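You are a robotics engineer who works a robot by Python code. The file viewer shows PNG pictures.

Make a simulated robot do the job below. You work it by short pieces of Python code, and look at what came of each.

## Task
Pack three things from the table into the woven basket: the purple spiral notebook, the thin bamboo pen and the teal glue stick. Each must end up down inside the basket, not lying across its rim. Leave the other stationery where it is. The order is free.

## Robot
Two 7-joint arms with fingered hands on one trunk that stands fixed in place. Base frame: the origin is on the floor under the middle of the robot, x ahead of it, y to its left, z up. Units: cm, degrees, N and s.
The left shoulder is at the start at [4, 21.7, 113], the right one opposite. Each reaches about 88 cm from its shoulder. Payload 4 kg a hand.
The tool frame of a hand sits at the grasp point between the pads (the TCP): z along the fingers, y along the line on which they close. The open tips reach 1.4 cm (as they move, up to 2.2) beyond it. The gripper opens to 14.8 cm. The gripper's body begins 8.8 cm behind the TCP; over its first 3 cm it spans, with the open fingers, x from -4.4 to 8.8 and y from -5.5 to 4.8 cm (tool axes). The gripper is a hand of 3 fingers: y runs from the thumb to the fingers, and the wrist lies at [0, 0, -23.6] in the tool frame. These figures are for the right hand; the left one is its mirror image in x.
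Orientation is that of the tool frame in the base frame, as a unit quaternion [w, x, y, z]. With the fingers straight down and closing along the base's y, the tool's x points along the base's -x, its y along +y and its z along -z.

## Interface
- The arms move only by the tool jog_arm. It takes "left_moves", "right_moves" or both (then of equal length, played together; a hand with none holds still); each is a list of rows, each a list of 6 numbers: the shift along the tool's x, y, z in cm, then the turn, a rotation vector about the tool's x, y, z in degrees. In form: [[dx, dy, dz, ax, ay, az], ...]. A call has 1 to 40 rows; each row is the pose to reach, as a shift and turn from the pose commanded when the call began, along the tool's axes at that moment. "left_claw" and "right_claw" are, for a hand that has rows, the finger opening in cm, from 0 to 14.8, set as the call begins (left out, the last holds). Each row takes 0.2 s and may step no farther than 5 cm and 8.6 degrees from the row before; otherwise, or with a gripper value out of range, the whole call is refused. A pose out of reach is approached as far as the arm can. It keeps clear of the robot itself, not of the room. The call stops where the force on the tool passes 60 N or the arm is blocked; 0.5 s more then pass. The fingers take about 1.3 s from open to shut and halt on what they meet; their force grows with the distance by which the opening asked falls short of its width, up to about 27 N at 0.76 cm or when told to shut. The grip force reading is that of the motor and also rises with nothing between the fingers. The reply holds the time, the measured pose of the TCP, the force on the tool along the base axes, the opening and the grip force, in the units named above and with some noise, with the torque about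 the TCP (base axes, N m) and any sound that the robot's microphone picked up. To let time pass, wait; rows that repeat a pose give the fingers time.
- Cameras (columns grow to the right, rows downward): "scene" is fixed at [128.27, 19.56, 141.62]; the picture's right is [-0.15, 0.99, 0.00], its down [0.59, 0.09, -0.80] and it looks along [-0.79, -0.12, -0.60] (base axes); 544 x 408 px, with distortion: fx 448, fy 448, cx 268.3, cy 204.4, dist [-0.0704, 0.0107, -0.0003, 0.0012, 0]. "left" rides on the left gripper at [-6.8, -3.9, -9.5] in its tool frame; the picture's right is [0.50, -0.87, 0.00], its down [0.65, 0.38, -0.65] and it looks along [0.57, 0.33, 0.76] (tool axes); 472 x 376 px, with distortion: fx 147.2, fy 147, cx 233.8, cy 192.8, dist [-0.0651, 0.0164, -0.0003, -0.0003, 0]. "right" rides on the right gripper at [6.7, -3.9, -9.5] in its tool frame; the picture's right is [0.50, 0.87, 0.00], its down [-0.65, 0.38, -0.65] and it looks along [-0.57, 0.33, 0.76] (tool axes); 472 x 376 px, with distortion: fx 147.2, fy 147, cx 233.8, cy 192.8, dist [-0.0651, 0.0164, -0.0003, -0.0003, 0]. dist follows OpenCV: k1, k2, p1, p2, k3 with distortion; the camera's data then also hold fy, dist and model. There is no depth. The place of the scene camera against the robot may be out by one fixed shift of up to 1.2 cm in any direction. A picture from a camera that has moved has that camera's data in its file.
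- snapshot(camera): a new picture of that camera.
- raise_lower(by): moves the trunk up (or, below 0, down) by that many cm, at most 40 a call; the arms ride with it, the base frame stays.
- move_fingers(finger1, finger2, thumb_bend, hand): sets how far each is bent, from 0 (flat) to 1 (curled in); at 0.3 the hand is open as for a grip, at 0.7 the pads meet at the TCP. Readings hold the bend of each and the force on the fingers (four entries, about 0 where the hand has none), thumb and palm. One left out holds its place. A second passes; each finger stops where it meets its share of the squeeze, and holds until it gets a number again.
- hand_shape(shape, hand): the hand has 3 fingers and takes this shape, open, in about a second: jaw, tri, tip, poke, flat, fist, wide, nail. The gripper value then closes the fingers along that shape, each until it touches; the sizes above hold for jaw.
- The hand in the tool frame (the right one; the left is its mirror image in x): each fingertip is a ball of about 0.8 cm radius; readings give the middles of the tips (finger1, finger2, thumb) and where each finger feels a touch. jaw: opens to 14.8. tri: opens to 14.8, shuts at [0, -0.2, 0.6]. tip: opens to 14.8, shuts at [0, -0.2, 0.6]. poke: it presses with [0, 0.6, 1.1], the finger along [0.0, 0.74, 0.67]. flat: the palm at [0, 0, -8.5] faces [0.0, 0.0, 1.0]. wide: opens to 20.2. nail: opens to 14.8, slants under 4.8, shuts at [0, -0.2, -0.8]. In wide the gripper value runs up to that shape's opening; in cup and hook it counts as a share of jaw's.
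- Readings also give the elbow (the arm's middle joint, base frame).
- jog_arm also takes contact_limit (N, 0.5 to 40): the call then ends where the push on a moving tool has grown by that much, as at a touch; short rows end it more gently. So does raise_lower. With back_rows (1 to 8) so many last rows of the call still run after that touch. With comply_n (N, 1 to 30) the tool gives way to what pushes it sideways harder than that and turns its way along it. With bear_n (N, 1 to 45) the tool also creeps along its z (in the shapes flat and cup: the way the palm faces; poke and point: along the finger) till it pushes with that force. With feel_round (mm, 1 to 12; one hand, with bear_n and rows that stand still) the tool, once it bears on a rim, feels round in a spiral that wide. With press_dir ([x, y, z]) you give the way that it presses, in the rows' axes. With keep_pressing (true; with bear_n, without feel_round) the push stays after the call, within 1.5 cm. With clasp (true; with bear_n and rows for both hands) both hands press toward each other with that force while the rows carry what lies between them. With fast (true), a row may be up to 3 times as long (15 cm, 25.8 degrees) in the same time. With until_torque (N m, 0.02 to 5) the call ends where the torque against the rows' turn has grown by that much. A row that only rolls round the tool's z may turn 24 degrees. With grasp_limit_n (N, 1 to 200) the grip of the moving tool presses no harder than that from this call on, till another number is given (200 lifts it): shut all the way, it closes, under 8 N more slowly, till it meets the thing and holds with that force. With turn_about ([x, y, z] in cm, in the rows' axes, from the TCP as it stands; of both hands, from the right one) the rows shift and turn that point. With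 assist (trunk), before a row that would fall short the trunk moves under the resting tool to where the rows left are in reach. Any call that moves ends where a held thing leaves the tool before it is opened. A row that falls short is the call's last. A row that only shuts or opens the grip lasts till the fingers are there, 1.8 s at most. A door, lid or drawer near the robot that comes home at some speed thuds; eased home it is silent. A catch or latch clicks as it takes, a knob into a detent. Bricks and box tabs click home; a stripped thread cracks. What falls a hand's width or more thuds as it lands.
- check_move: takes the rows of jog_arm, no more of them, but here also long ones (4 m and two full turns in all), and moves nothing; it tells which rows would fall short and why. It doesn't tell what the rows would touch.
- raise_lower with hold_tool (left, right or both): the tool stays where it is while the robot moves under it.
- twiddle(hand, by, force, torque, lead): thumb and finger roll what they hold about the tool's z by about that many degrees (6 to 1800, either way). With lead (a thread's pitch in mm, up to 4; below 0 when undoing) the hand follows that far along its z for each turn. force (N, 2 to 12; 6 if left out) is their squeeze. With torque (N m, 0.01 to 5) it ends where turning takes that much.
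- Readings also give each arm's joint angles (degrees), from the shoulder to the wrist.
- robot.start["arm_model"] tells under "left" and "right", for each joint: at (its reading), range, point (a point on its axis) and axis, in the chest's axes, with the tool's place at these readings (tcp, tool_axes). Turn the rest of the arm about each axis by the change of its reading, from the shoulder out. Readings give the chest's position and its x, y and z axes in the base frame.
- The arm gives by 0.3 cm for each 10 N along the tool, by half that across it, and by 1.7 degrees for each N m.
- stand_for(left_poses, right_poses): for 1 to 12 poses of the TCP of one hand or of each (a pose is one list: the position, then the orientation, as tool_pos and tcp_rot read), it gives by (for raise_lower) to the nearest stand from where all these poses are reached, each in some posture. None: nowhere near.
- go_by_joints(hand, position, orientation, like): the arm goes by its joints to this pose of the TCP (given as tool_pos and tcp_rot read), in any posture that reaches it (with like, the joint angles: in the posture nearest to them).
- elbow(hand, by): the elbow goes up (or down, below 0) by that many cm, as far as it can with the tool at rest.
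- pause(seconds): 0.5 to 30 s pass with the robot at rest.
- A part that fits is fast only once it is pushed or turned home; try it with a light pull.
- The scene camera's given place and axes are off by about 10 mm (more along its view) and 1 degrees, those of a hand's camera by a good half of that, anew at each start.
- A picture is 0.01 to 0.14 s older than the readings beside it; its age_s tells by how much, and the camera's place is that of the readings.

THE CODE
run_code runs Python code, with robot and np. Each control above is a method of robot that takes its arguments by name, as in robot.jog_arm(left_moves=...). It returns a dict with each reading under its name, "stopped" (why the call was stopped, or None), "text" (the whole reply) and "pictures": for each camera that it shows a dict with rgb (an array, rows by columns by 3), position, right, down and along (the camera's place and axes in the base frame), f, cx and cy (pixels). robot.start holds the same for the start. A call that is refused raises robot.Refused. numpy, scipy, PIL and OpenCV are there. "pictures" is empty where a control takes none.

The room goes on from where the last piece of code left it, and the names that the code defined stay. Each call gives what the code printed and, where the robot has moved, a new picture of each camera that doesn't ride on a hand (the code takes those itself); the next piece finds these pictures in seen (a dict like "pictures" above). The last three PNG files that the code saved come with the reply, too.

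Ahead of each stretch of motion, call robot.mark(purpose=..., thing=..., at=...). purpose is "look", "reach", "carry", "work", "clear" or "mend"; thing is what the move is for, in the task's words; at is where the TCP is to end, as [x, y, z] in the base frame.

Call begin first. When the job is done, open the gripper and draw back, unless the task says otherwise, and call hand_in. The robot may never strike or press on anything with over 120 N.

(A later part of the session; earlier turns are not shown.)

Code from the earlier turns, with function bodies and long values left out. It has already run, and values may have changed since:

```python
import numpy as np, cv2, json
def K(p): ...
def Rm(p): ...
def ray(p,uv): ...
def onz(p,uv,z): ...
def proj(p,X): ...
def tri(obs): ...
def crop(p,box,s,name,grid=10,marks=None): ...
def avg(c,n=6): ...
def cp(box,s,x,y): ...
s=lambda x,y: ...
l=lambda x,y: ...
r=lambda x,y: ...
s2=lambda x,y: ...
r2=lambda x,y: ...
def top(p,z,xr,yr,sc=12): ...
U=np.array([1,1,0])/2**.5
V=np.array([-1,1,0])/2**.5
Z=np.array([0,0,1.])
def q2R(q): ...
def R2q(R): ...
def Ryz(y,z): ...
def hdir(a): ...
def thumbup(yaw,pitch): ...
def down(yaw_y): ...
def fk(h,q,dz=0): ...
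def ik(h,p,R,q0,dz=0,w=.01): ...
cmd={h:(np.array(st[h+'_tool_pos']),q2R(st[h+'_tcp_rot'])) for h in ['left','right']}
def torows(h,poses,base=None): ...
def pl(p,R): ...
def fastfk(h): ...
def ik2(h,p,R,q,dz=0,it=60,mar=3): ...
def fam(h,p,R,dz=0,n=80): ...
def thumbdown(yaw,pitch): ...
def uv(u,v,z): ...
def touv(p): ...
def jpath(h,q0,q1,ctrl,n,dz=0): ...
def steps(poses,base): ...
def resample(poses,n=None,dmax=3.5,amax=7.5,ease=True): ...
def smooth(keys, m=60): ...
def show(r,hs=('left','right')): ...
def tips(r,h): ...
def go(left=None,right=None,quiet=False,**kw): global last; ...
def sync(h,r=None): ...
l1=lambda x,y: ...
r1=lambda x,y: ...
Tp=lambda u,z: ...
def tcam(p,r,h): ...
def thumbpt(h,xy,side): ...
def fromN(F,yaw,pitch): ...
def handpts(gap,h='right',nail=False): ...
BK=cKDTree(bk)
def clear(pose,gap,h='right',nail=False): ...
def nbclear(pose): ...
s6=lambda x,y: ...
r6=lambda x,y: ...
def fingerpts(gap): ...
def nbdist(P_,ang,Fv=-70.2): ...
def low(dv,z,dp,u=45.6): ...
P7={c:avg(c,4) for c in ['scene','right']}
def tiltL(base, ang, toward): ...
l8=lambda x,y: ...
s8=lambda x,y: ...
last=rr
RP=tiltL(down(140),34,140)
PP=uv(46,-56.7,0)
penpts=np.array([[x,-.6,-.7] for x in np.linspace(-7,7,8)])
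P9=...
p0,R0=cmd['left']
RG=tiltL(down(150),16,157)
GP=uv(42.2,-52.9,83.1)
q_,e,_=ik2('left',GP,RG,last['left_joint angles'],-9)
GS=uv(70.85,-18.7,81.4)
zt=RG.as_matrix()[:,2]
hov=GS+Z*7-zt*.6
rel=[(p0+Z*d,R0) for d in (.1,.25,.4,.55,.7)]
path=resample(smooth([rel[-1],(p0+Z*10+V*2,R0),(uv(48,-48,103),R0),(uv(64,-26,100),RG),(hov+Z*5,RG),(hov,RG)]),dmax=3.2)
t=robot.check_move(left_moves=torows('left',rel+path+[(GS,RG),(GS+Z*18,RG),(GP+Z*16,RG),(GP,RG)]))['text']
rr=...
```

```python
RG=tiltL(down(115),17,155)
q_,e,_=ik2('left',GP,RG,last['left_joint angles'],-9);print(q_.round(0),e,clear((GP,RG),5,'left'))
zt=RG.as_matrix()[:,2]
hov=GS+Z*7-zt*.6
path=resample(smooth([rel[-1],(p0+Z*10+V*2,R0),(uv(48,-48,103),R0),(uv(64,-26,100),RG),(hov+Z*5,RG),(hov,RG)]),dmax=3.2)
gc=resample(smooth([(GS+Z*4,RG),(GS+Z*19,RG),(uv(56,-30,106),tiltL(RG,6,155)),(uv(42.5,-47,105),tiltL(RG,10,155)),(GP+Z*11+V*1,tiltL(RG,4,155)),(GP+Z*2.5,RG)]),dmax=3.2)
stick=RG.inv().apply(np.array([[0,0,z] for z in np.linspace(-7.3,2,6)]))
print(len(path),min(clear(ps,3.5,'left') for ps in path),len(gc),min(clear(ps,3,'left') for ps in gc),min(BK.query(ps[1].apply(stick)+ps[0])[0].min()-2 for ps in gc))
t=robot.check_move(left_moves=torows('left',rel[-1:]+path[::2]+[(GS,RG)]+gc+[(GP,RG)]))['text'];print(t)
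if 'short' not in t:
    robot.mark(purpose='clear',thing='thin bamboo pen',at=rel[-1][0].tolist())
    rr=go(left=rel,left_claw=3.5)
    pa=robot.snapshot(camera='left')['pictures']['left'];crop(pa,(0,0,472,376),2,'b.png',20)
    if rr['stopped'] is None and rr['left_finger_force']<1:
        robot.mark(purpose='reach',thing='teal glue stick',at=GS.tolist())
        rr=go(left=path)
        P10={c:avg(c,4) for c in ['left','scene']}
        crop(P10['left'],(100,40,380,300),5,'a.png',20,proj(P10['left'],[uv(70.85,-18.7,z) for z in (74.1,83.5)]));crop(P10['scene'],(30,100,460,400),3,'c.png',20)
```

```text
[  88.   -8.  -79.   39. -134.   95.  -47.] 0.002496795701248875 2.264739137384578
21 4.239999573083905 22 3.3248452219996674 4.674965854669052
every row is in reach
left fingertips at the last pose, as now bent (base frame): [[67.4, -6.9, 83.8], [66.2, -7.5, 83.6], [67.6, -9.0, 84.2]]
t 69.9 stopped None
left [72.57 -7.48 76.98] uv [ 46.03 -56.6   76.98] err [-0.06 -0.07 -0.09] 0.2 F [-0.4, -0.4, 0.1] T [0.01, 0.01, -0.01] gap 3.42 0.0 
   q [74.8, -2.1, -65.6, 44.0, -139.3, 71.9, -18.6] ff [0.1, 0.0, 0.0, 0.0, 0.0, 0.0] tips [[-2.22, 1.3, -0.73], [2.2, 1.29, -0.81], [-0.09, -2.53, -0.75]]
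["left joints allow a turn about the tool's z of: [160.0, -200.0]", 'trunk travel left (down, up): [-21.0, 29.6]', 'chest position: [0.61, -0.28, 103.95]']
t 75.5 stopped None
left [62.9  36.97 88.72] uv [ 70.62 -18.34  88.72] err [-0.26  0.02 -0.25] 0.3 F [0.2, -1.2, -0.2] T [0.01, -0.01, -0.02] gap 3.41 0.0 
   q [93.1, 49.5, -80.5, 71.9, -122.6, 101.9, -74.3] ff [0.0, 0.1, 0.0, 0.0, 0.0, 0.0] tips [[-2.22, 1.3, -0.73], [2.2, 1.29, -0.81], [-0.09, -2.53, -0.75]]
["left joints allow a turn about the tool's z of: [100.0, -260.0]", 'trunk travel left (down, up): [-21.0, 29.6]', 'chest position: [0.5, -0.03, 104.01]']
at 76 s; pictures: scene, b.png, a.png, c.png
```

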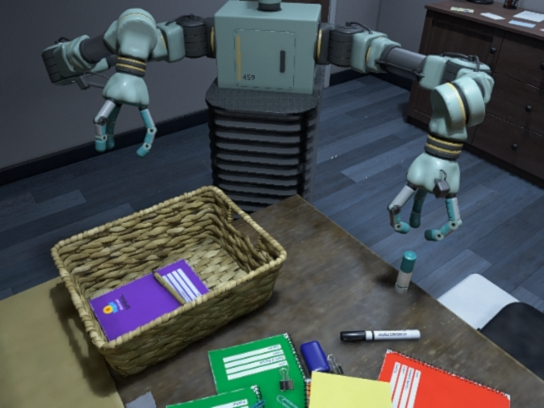

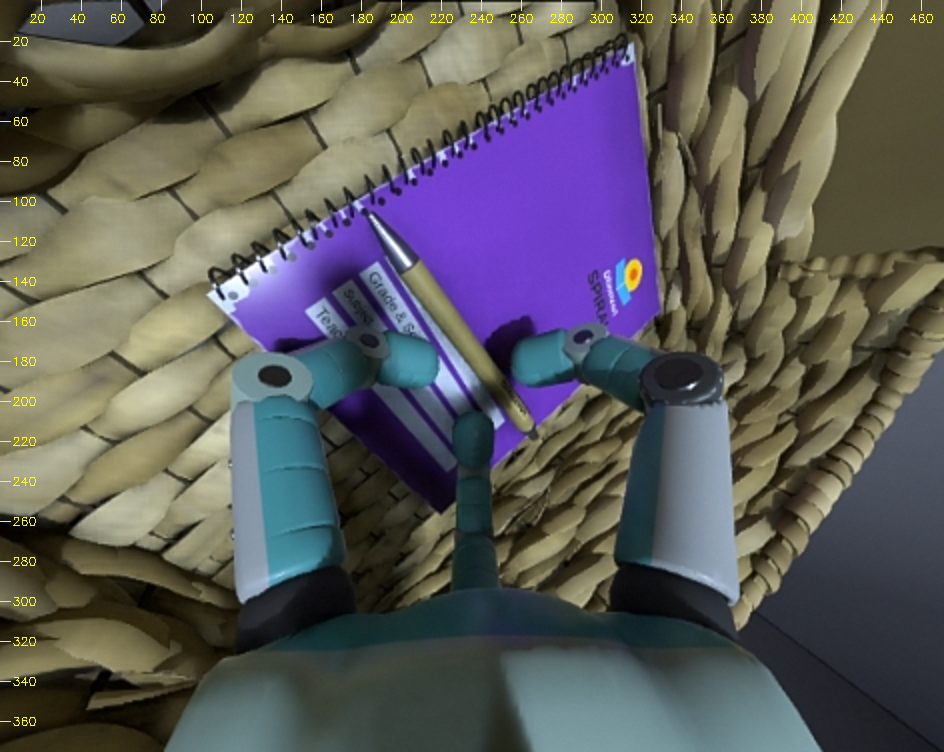

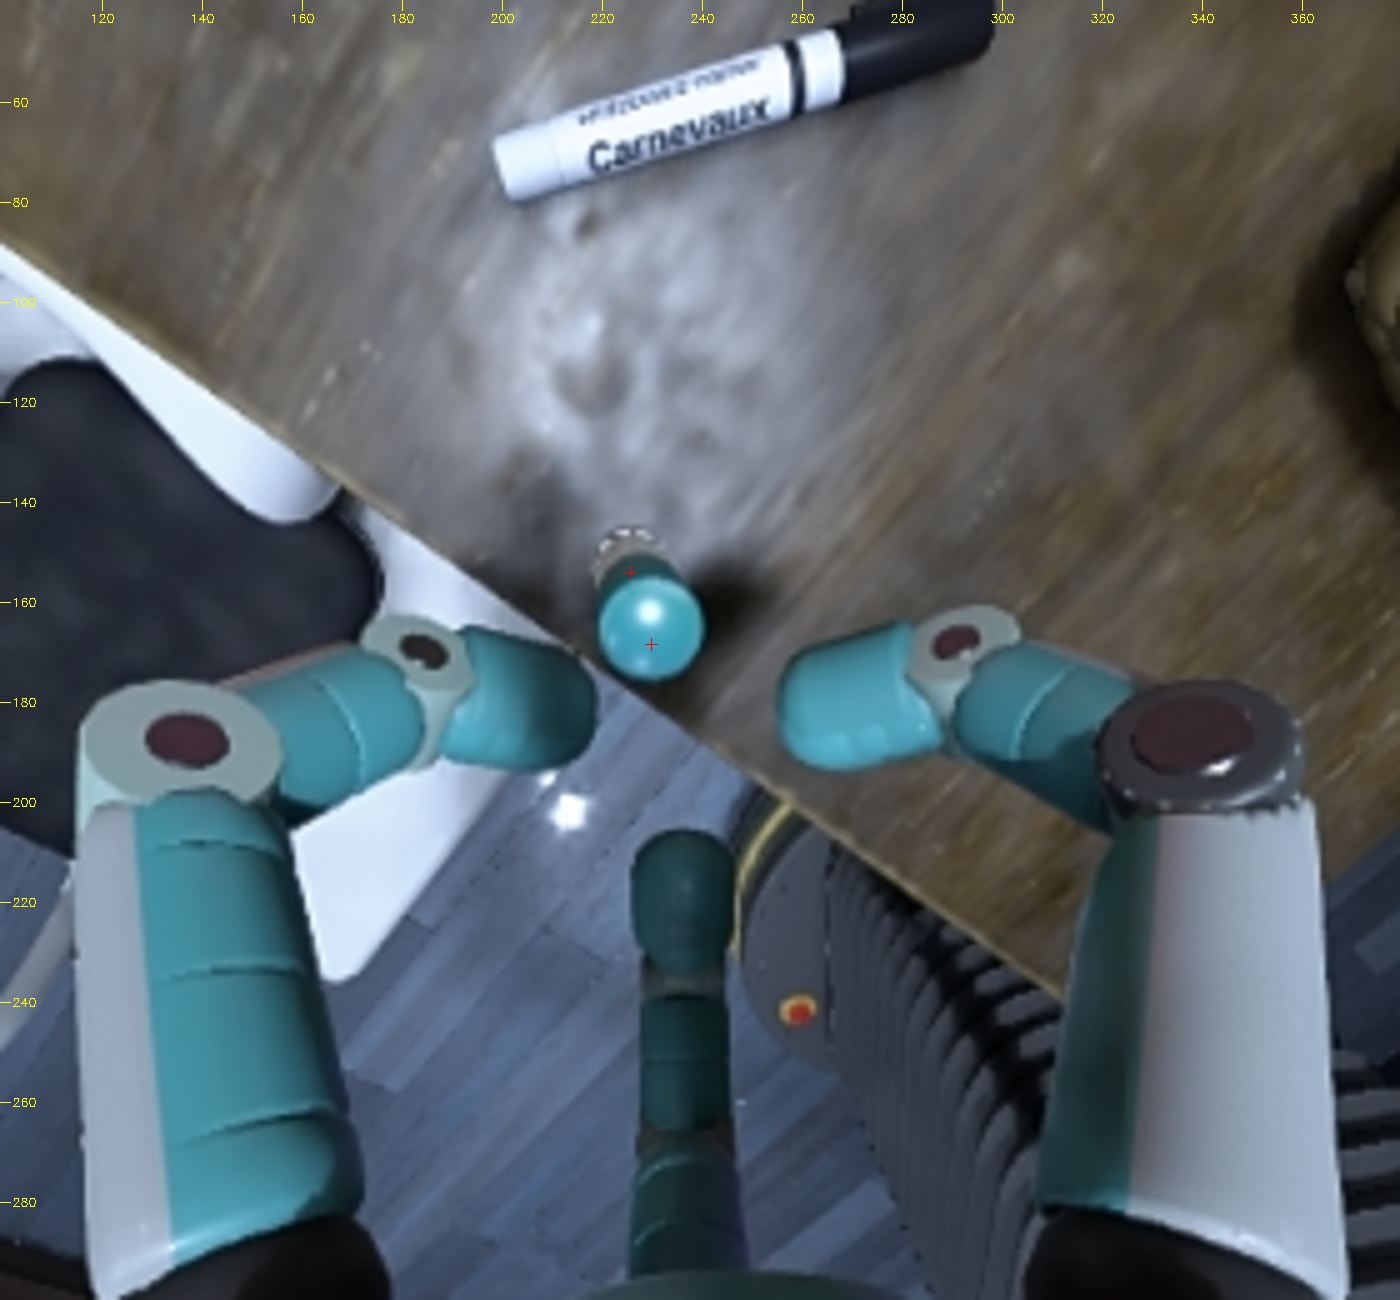

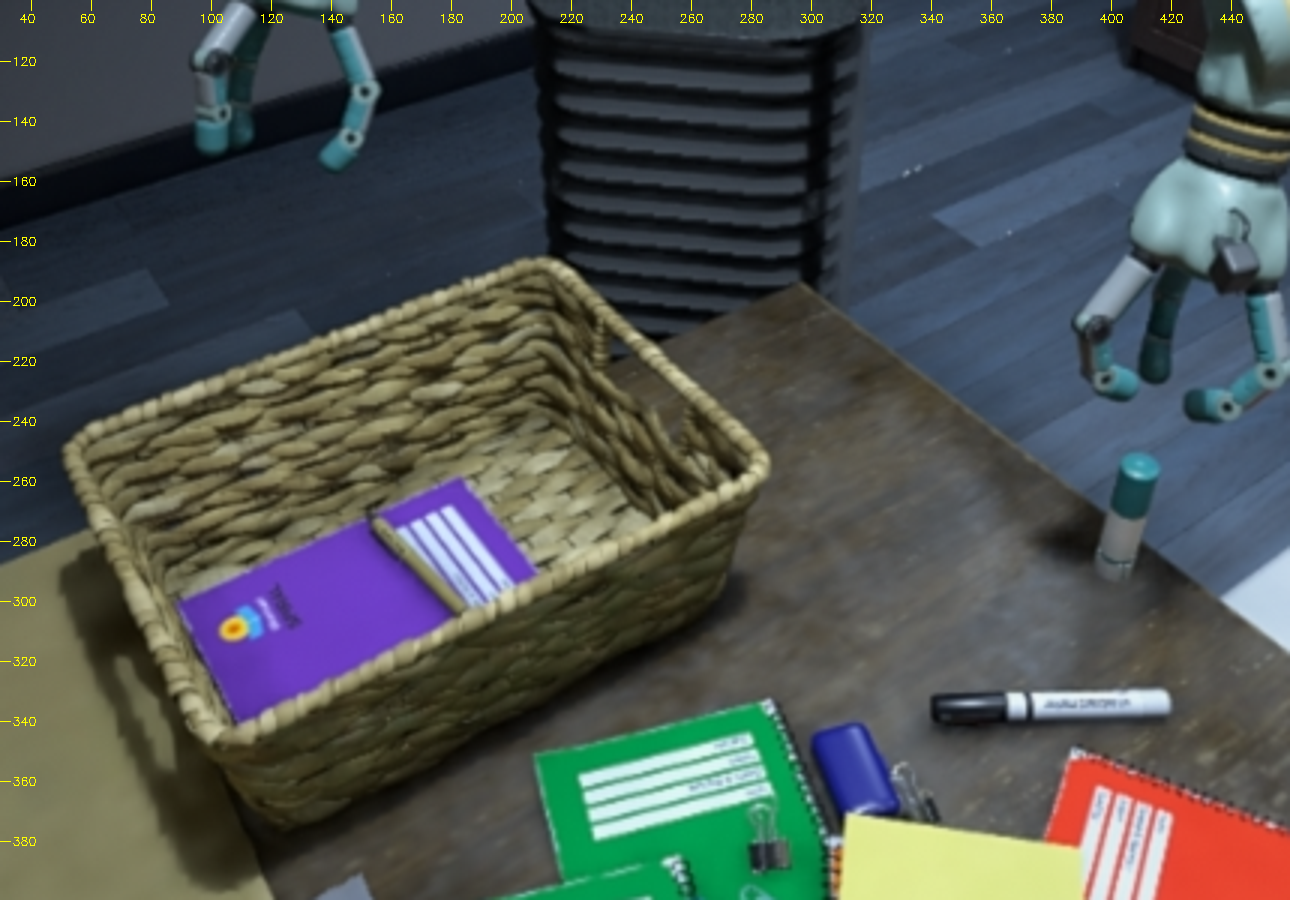

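```python
l10=lambda x,y:(P10['left'],cp((100,40),5,x,y))
X,e=tri([l8(255,368),l10(651,628)]);print(touv(X),e)
X,e=tri([l8(255,368),l10(651,628),s8(1202,184)]);print(touv(X),e)
c_=onz(*l10(651,628),83.1);print(touv(c_),np.linalg.norm(onz(*l10(598,628),83.1)-onz(*l10(704,628),83.1)))
print('pen',touv(onz(P10['scene'],cp((30,100),3,372,518),76.5)),touv(onz(P10['scene'],cp((30,100),3,460,607),76.5)))
GSx=uv(70.95,-18.75,80.9)-zt*.6   # tips' centre on the stick's axis
path=resample(smooth([cmd['left'],(GSx+Z*3,RG),(GSx,RG)]),n=8)
robot.mark(purpose='reach',thing='teal glue stick',at=GSx.tolist())
r_=robot.hand_shape(shape='jaw',hand='left')
rr=go(left=path,left_claw=5.5)
print([touv(x) for x in tips(rr,'left')],touv(tips(rr,'left').mean(0)))
P11={c:avg(c,4) for c in ['left','scene']}
crop(P11['left'],(100,40,380,300),5,'a.png',20,proj(P11['left'],[uv(70.95,-18.75,z) for z in (74.1,83.1)]));crop(P11['scene'],(350,180,480,320),7,'c.png',20)
```

```text
[ 70.95 -18.89  82.95] [0.03 0.03]
[ 70.9  -19.01  83.33] [0.11 0.16 0.14]
[ 71.01 -18.94  83.1 ] 2.4731999429959797
pen [ 39.43 -57.92  76.5 ] [ 49.87 -56.74  76.5 ]
t 78.7 stopped None
left [63.18 36.79 81.25] uv [ 70.69 -18.66  81.25] err [-0.09 -0.2  -0.22] 0.3 F [-0.2, -0.3, 0.3] T [0.01, 0.0, -0.04] gap 5.55 0.1 
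   q [84.1, 50.0, -79.1, 73.2, -122.4, 92.7, -70.2] ff [0.0, 0.1, 0.0, 0.0, 0.1, 0.1] tips [[-2.94, 1.69, 0.6], [2.88, 1.68, 0.47], [-0.04, -3.59, 0.48]]
["left joints allow a turn about the tool's z of: [100.0, -260.0]", 'trunk travel left (down, up): [-21.0, 29.6]', 'chest position: [0.49, -0.03, 104.01]']
[array([ 74.08, -18.24,  80.84]), array([ 68.66, -16.35,  79.88]), array([ 69.49, -22.06,  81.61])] [ 70.74 -18.88  80.78]
at 79 s; pictures: scene, a.png, c.png
```

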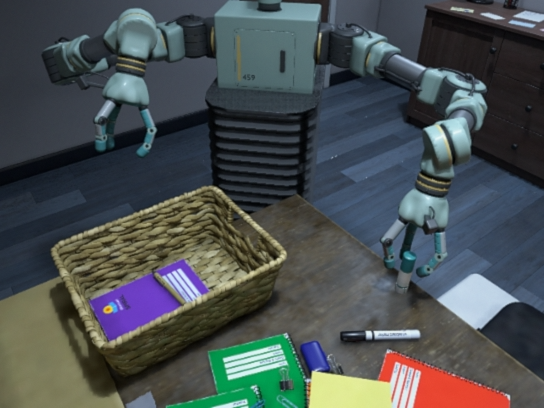

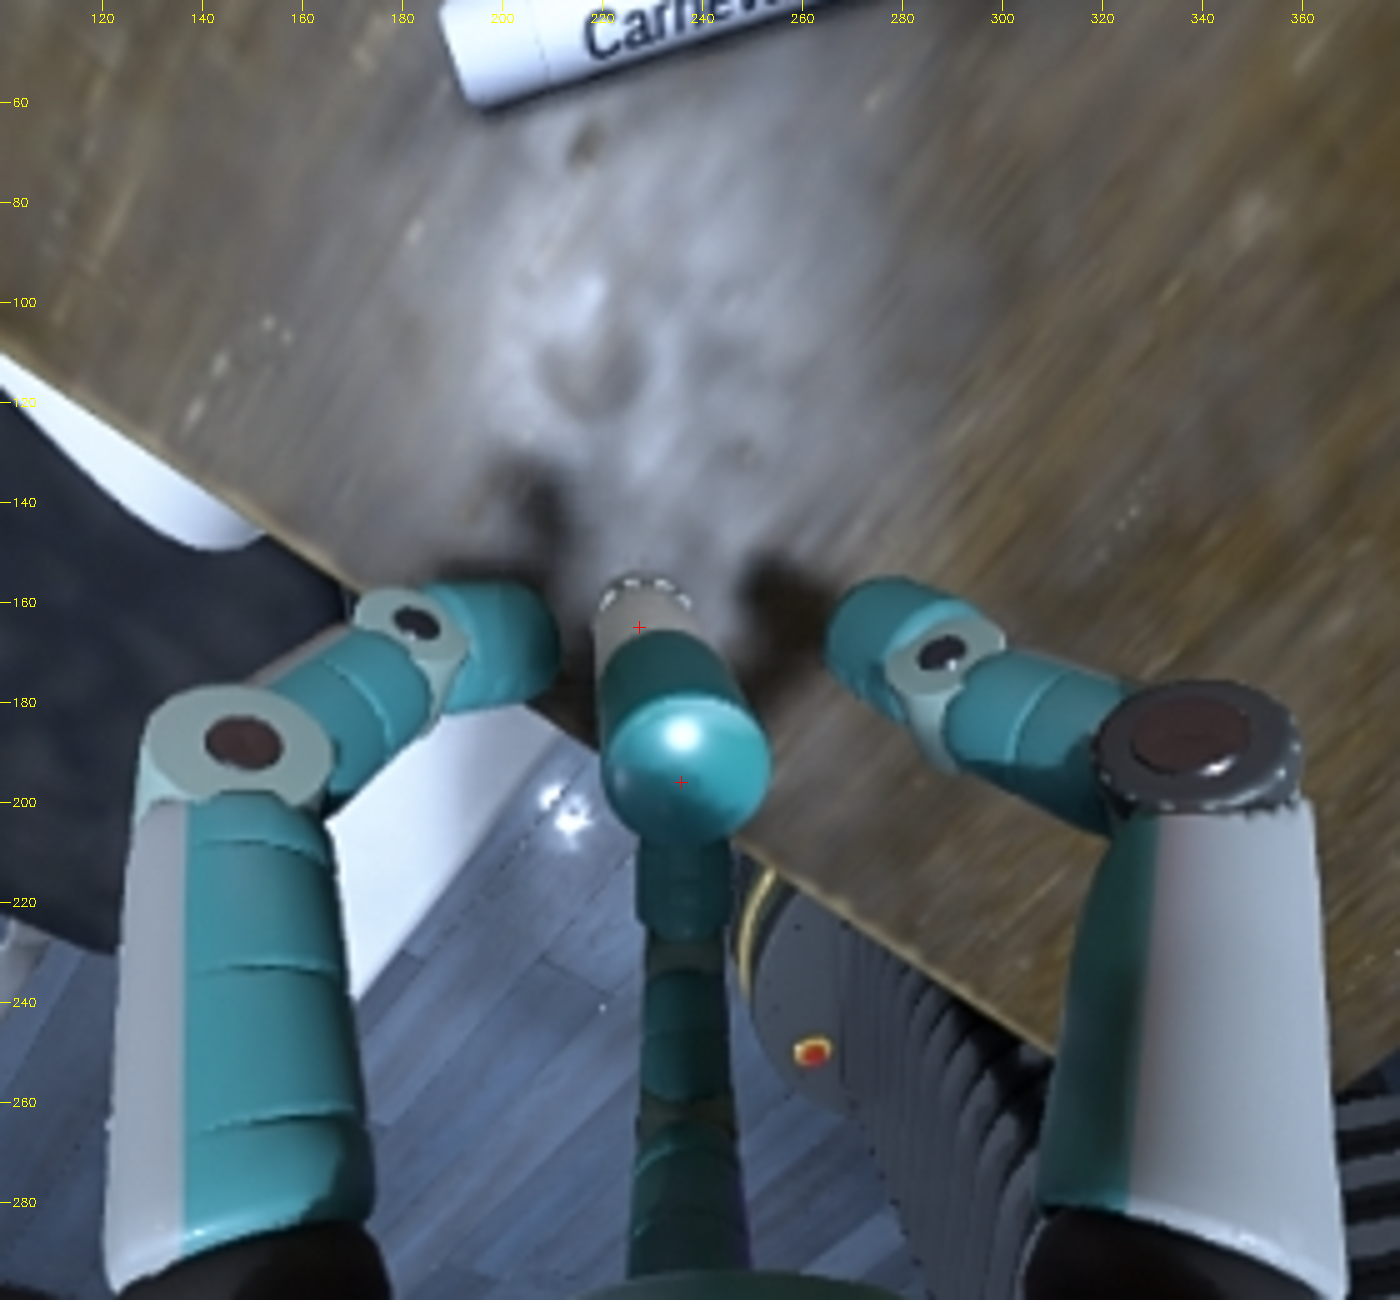

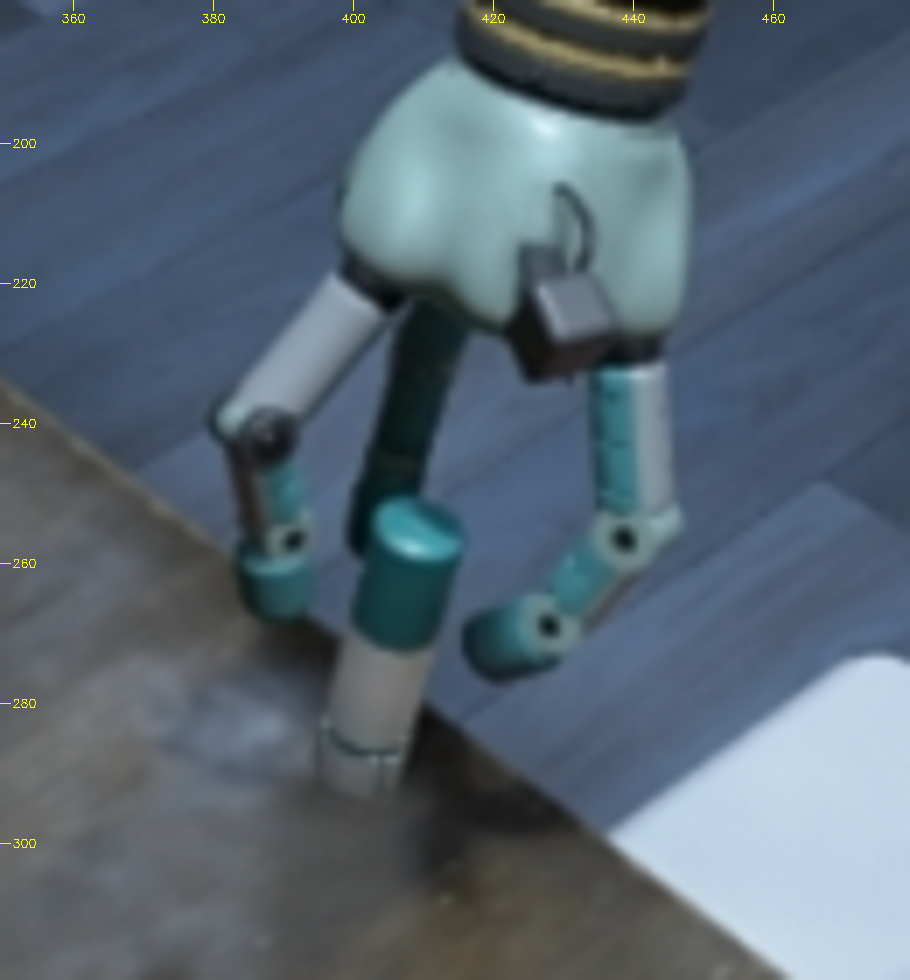

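```python
p0=cmd['left'][0]+U*.2
robot.mark(purpose='reach',thing='teal glue stick',at=p0.tolist())
rr=go(left=[(p0,RG)]*7,left_claw=0,grasp_limit_n=7)
print(rr.get('left_touch'),touv(tips(rr,'left').mean(0)));grip=rr
Pa=avg('scene',3)
if rr['left_finger_force']>4 and rr['left_finger_gap']>1.6:
    robot.mark(purpose='carry',thing='teal glue stick',at=GP.tolist())
    rr=go(left=[(p0+Z*d,RG) for d in (.4,1.1,2,3,4)])
P12={c:avg(c,4) for c in ['left','scene']}
crop(P12['left'],(100,40,380,300),5,'a.png',20);crop(Pa,(350,180,480,320),7,'b.png',20);crop(P12['scene'],(350,180,480,320),7,'c.png',20)
```

```text
t 80.8 stopped None
left [63.14 37.04 81.18] uv [ 70.84 -18.46  81.18] err [-0.27 -0.09 -0.29] 0.3 F [0.7, -0.7, 0.3] T [-0.03, 0.0, 0.0] gap 2.25 5.0 
   q [84.1, 49.9, -79.1, 72.7, -122.3, 92.7, -70.6] ff [3.7, 2.7, 0.0, 0.0, 3.4, 0.0] tips [[-1.9, 0.97, 0.58], [1.4, 0.85, 0.65], [0.06, -2.01, 0.58]]
["left joints allow a turn about the tool's z of: [100.0, -260.0]", 'trunk travel left (down, up): [-21.0, 29.6]', 'chest position: [0.5, -0.03, 104.01]']
[[-1.18, 0.65, 0.6], [0.8, 0.59, 0.7], [-0.13, -1.35, 0.53]] [ 71.01 -18.73  80.65]
t 82.4 stopped None
left [63.23 37.03 85.12] uv [ 70.89 -18.53  85.12] err [-0.18 -0.1  -0.35] 0.3 F [0.2, -0.4, 0.0] T [0.01, 0.01, 0.01] gap 2.23 4.5 
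   q [89.0, 49.7, -80.1, 72.1, -122.1, 97.4, -72.6] ff [4.6, 3.1, 0.0, 0.0, 3.8, 0.1] tips [[-1.7, 0.99, 0.62], [1.3, 0.84, 0.5], [0.06, -2.01, 0.58]]
["left joints allow a turn about the tool's z of: [100.0, -260.0]", 'trunk travel left (down, up): [-21.0, 29.6]', 'chest position: [0.5, -0.03, 104.01]']
at 82 s; pictures: scene, a.png, b.png, c.png
```

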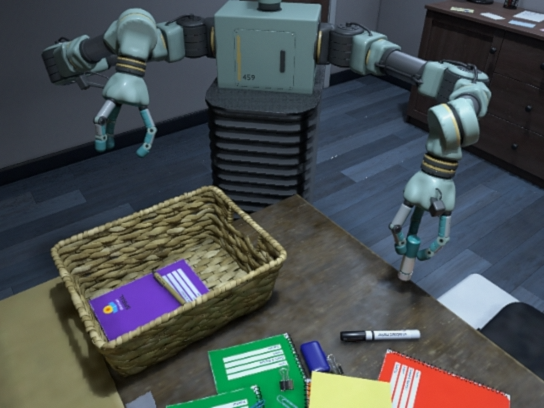

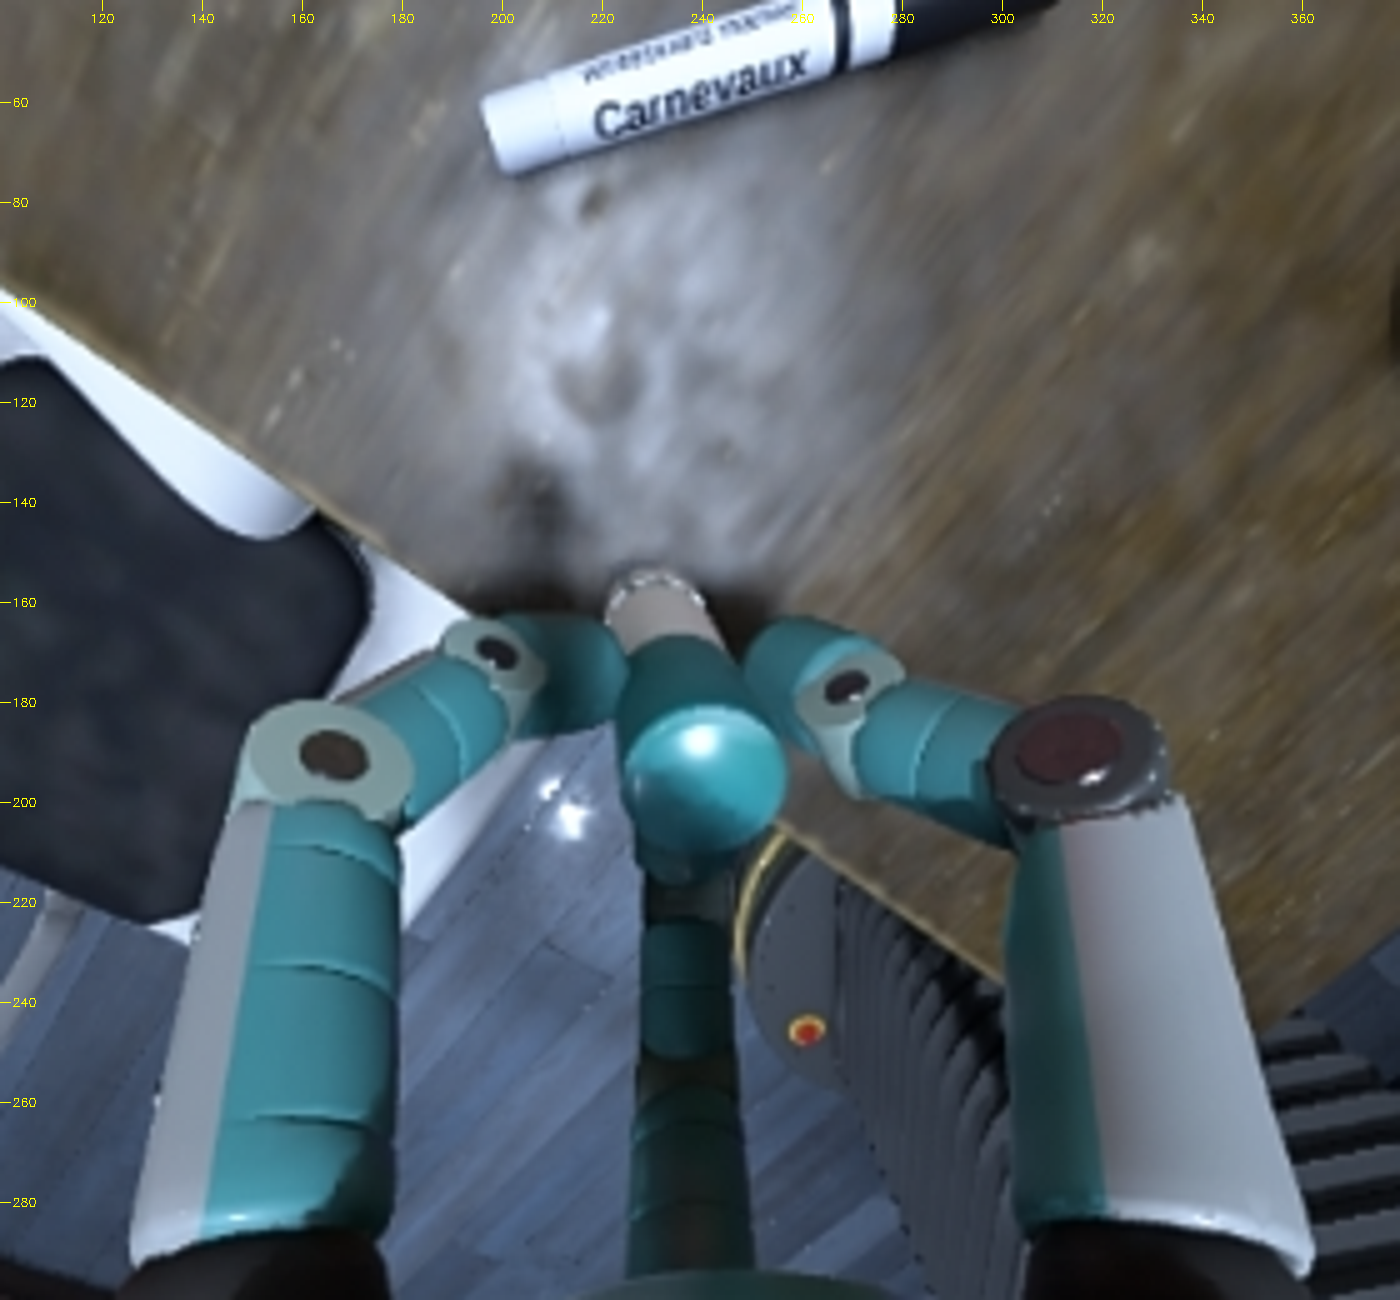

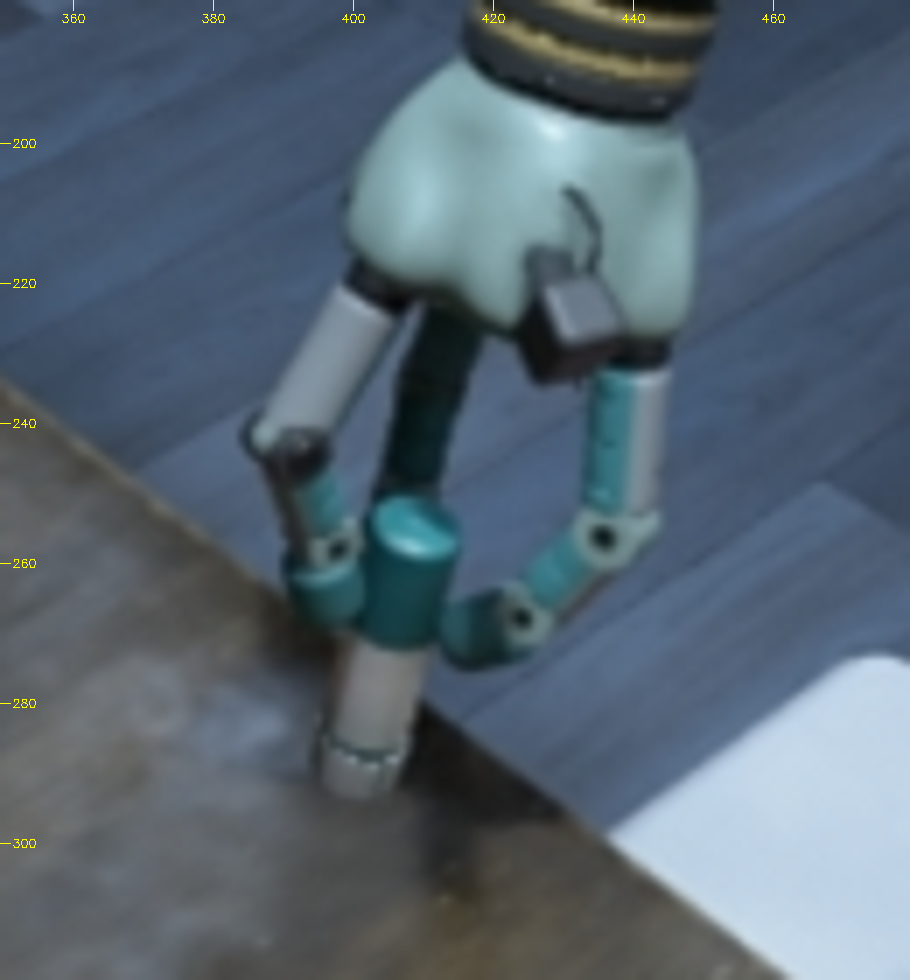

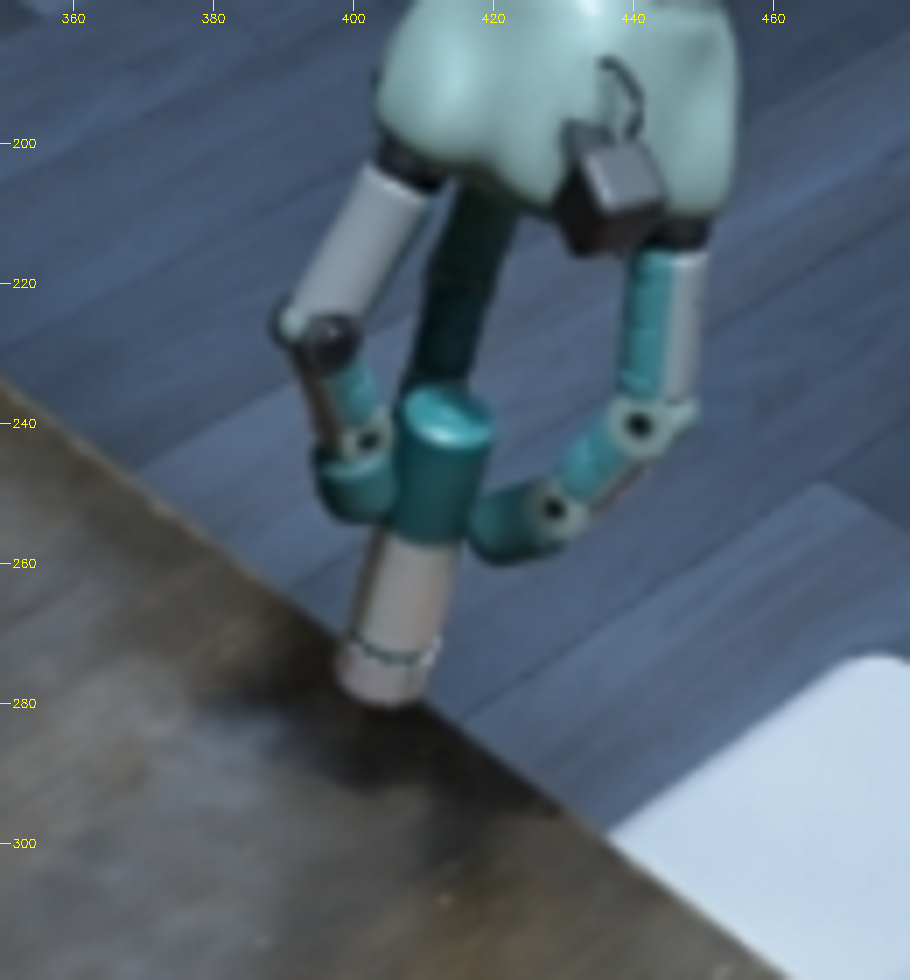

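```python
GP=uv(42.1,-53.0,83.0)
p0=cmd['left'][0]
gc=resample(smooth([(p0,RG),(p0+Z*15,RG),(uv(56,-30,105),tiltL(RG,6,155)),(uv(42.5,-47,104),tiltL(RG,10,155)),(GP+Z*11+V*1,tiltL(RG,4,155)),(GP+Z*2,RG)]),dmax=3.0)
print(len(gc),min(clear(ps,3,'left') for ps in gc),min(BK.query(ps[1].apply(stick)+ps[0])[0].min()-2 for ps in gc))
t=robot.check_move(left_moves=torows('left',gc+[(GP-Z*.5,RG)]))['text'];print(t)
if 'short' not in t:
    robot.mark(purpose='carry',thing='teal glue stick',at=GP.tolist())
    rr=go(left=gc)
    P13={c:avg(c,4) for c in ['left','scene']}
    Tm=np.array(rr['left_tool_pos'])+U*.15-V*.3
    crop(P13['left'],(100,40,380,300),5,'a.png',20);crop(P13['scene'],(110,170,270,330),7,'c.png',20,proj(P13['scene'],[Tm+Z*1.9,Tm-Z*7.1]))
```

```text
23 2.995548640740708 4.480691293156017
every row is in reach
left fingertips at the last pose, as now bent (base frame): [[68.4, -6.2, 82.0], [65.9, -7.7, 81.5], [68.1, -9.6, 82.3]]
t 88.4 stopped None
left [67.23 -7.84 84.94] uv [ 42.   -53.08  84.94] err [-0.02 -0.13 -0.06] 0.3 F [0.6, 0.2, -0.2] T [0.02, 0.02, 0.0] gap 2.19 4.9 
   q [91.3, -7.4, -82.0, 41.2, -131.1, 96.1, -45.4] ff [5.0, 3.3, 0.0, 0.0, 4.4, 0.0] tips [[-1.74, 1.1, 0.58], [1.3, 0.84, 0.5], [0.02, -1.85, 0.58]]
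["left joints allow a turn about the tool's z of: [130.0, -230.0]", 'trunk travel left (down, up): [-21.0, 29.6]', 'chest position: [0.45, -0.19, 103.92]']
at 88 s; pictures: scene, a.png, c.png
```

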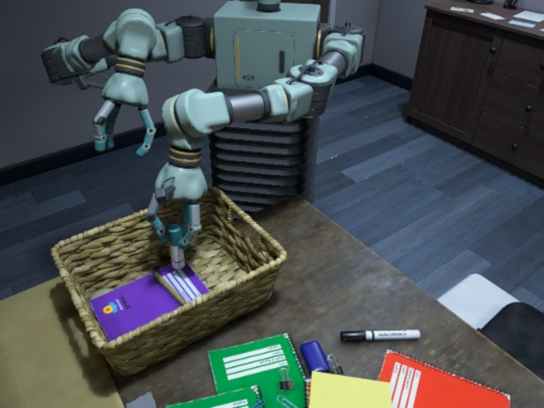

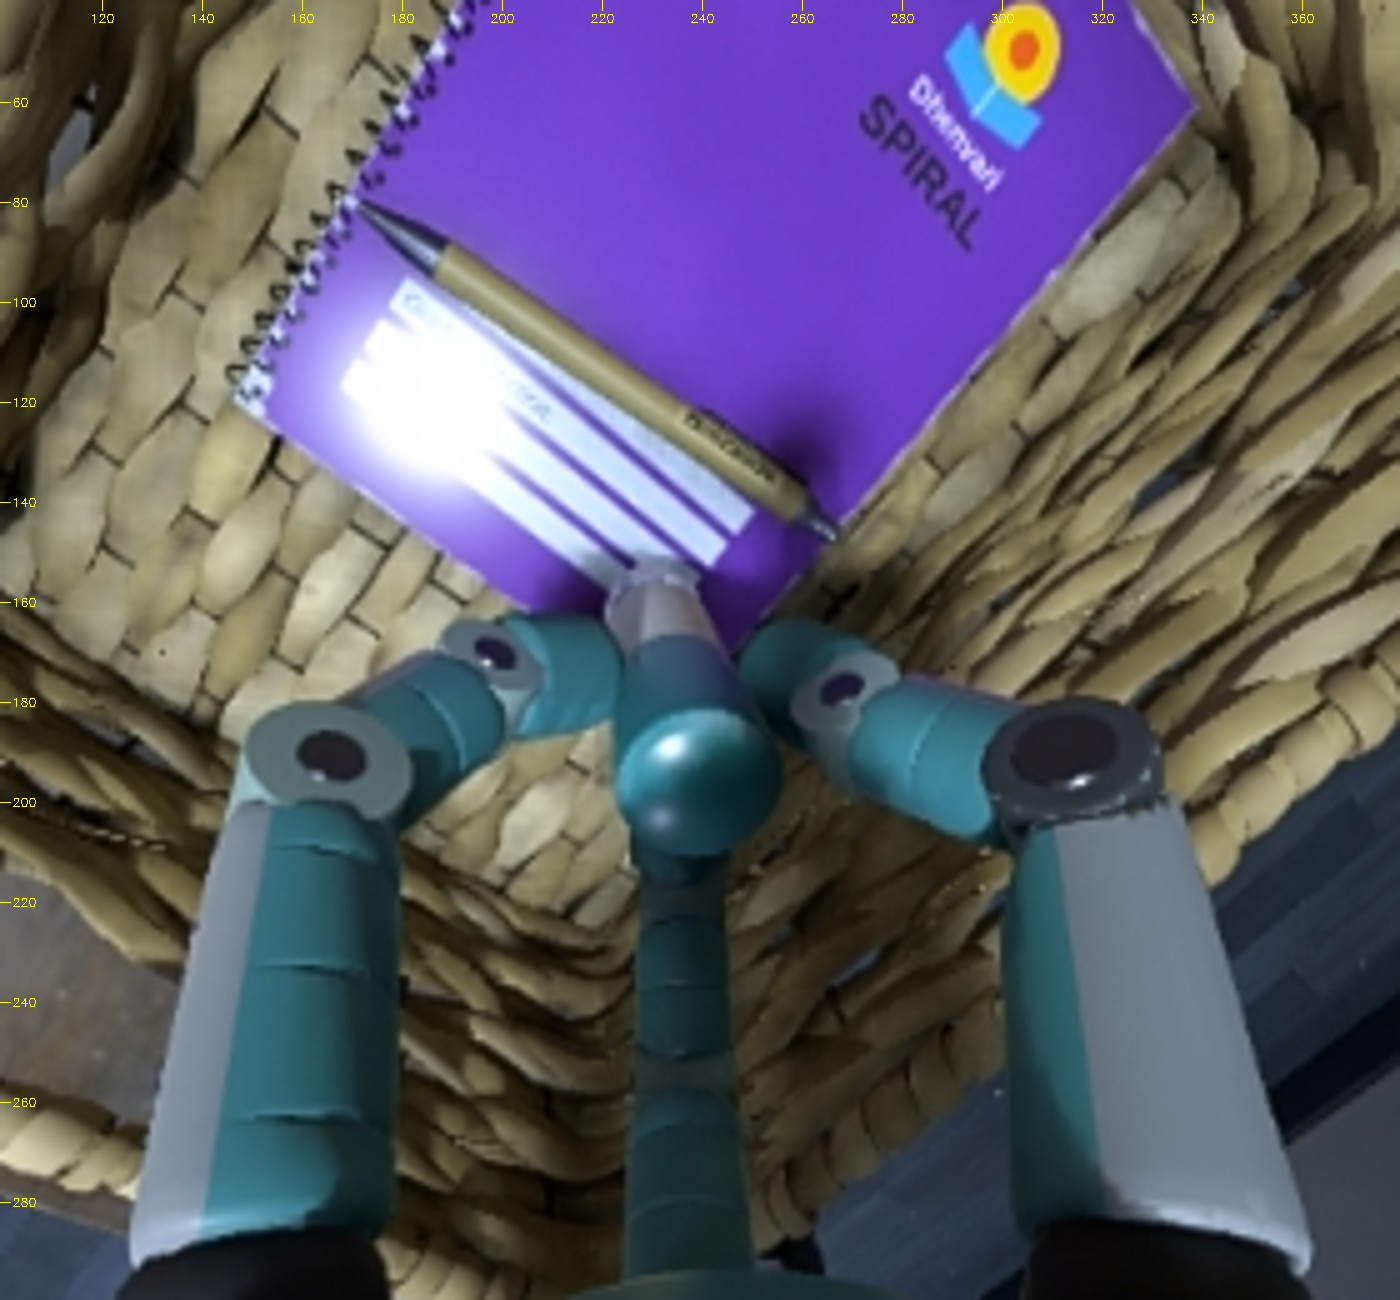

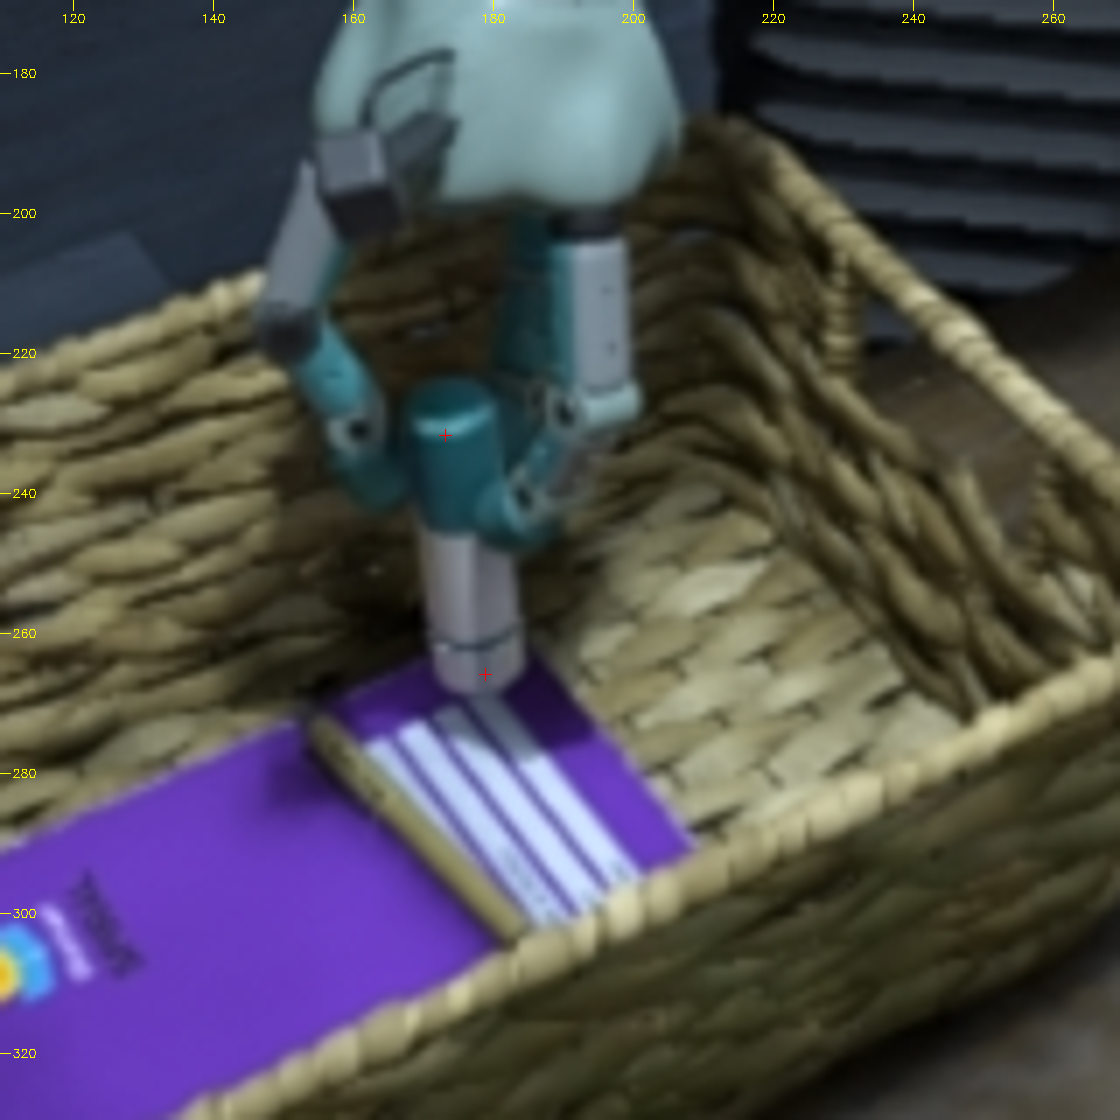

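```python
GP2=uv(42.4,-53.4,0);p0=cmd['left'][0]
robot.mark(purpose='carry',thing='teal glue stick',at=(GP2+Z*83).tolist())
rr=go(left=[((p0+GP2+Z*84.2)/2,RG)]+[(GP2+Z*z,RG) for z in (84.2,83.8,83.5,83.3,83.15,83,82.85,82.7,82.55,82.4)],contact_limit=1.5)
P13={c:avg(c,4) for c in ['left','scene']}
crop(P13['left'],(100,40,380,300),5,'a.png',20);crop(P13['scene'],(110,170,270,330),7,'c.png',20)
```

```text
t 90.9 stopped stopped in row 10 (left hand): the force on the tool changed by as much as was asked; the commanded pose now lies on the row's line, as far along as the tool got
left [67.63 -7.71 82.97] uv [ 42.37 -53.27  82.97] err [-0.11  0.07  0.57] 0.2 F [0.1, -0.4, 0.0] T [-0.02, 0.03, -0.04] gap 2.2 5.1 
   q [89.5, -8.5, -82.3, 38.4, -131.1, 93.8, -46.0] ff [5.1, 3.3, 0.1, 0.0, 4.4, 0.0] tips [[-1.75, 0.94, 0.6], [1.3, 0.84, 0.5], [0.02, -1.85, 0.58]]
["left joints allow a turn about the tool's z of: [130.0, -230.0]", 'trunk travel left (down, up): [-20.9, 29.7]', 'chest position: [0.44, -0.19, 103.92]', "stopped in row 10 (left hand): the force on the tool changed by as much as was asked; the commanded pose now lies on the row's line, as far along as the tool got"]
at 91 s; pictures: scene, a.png, c.png
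```

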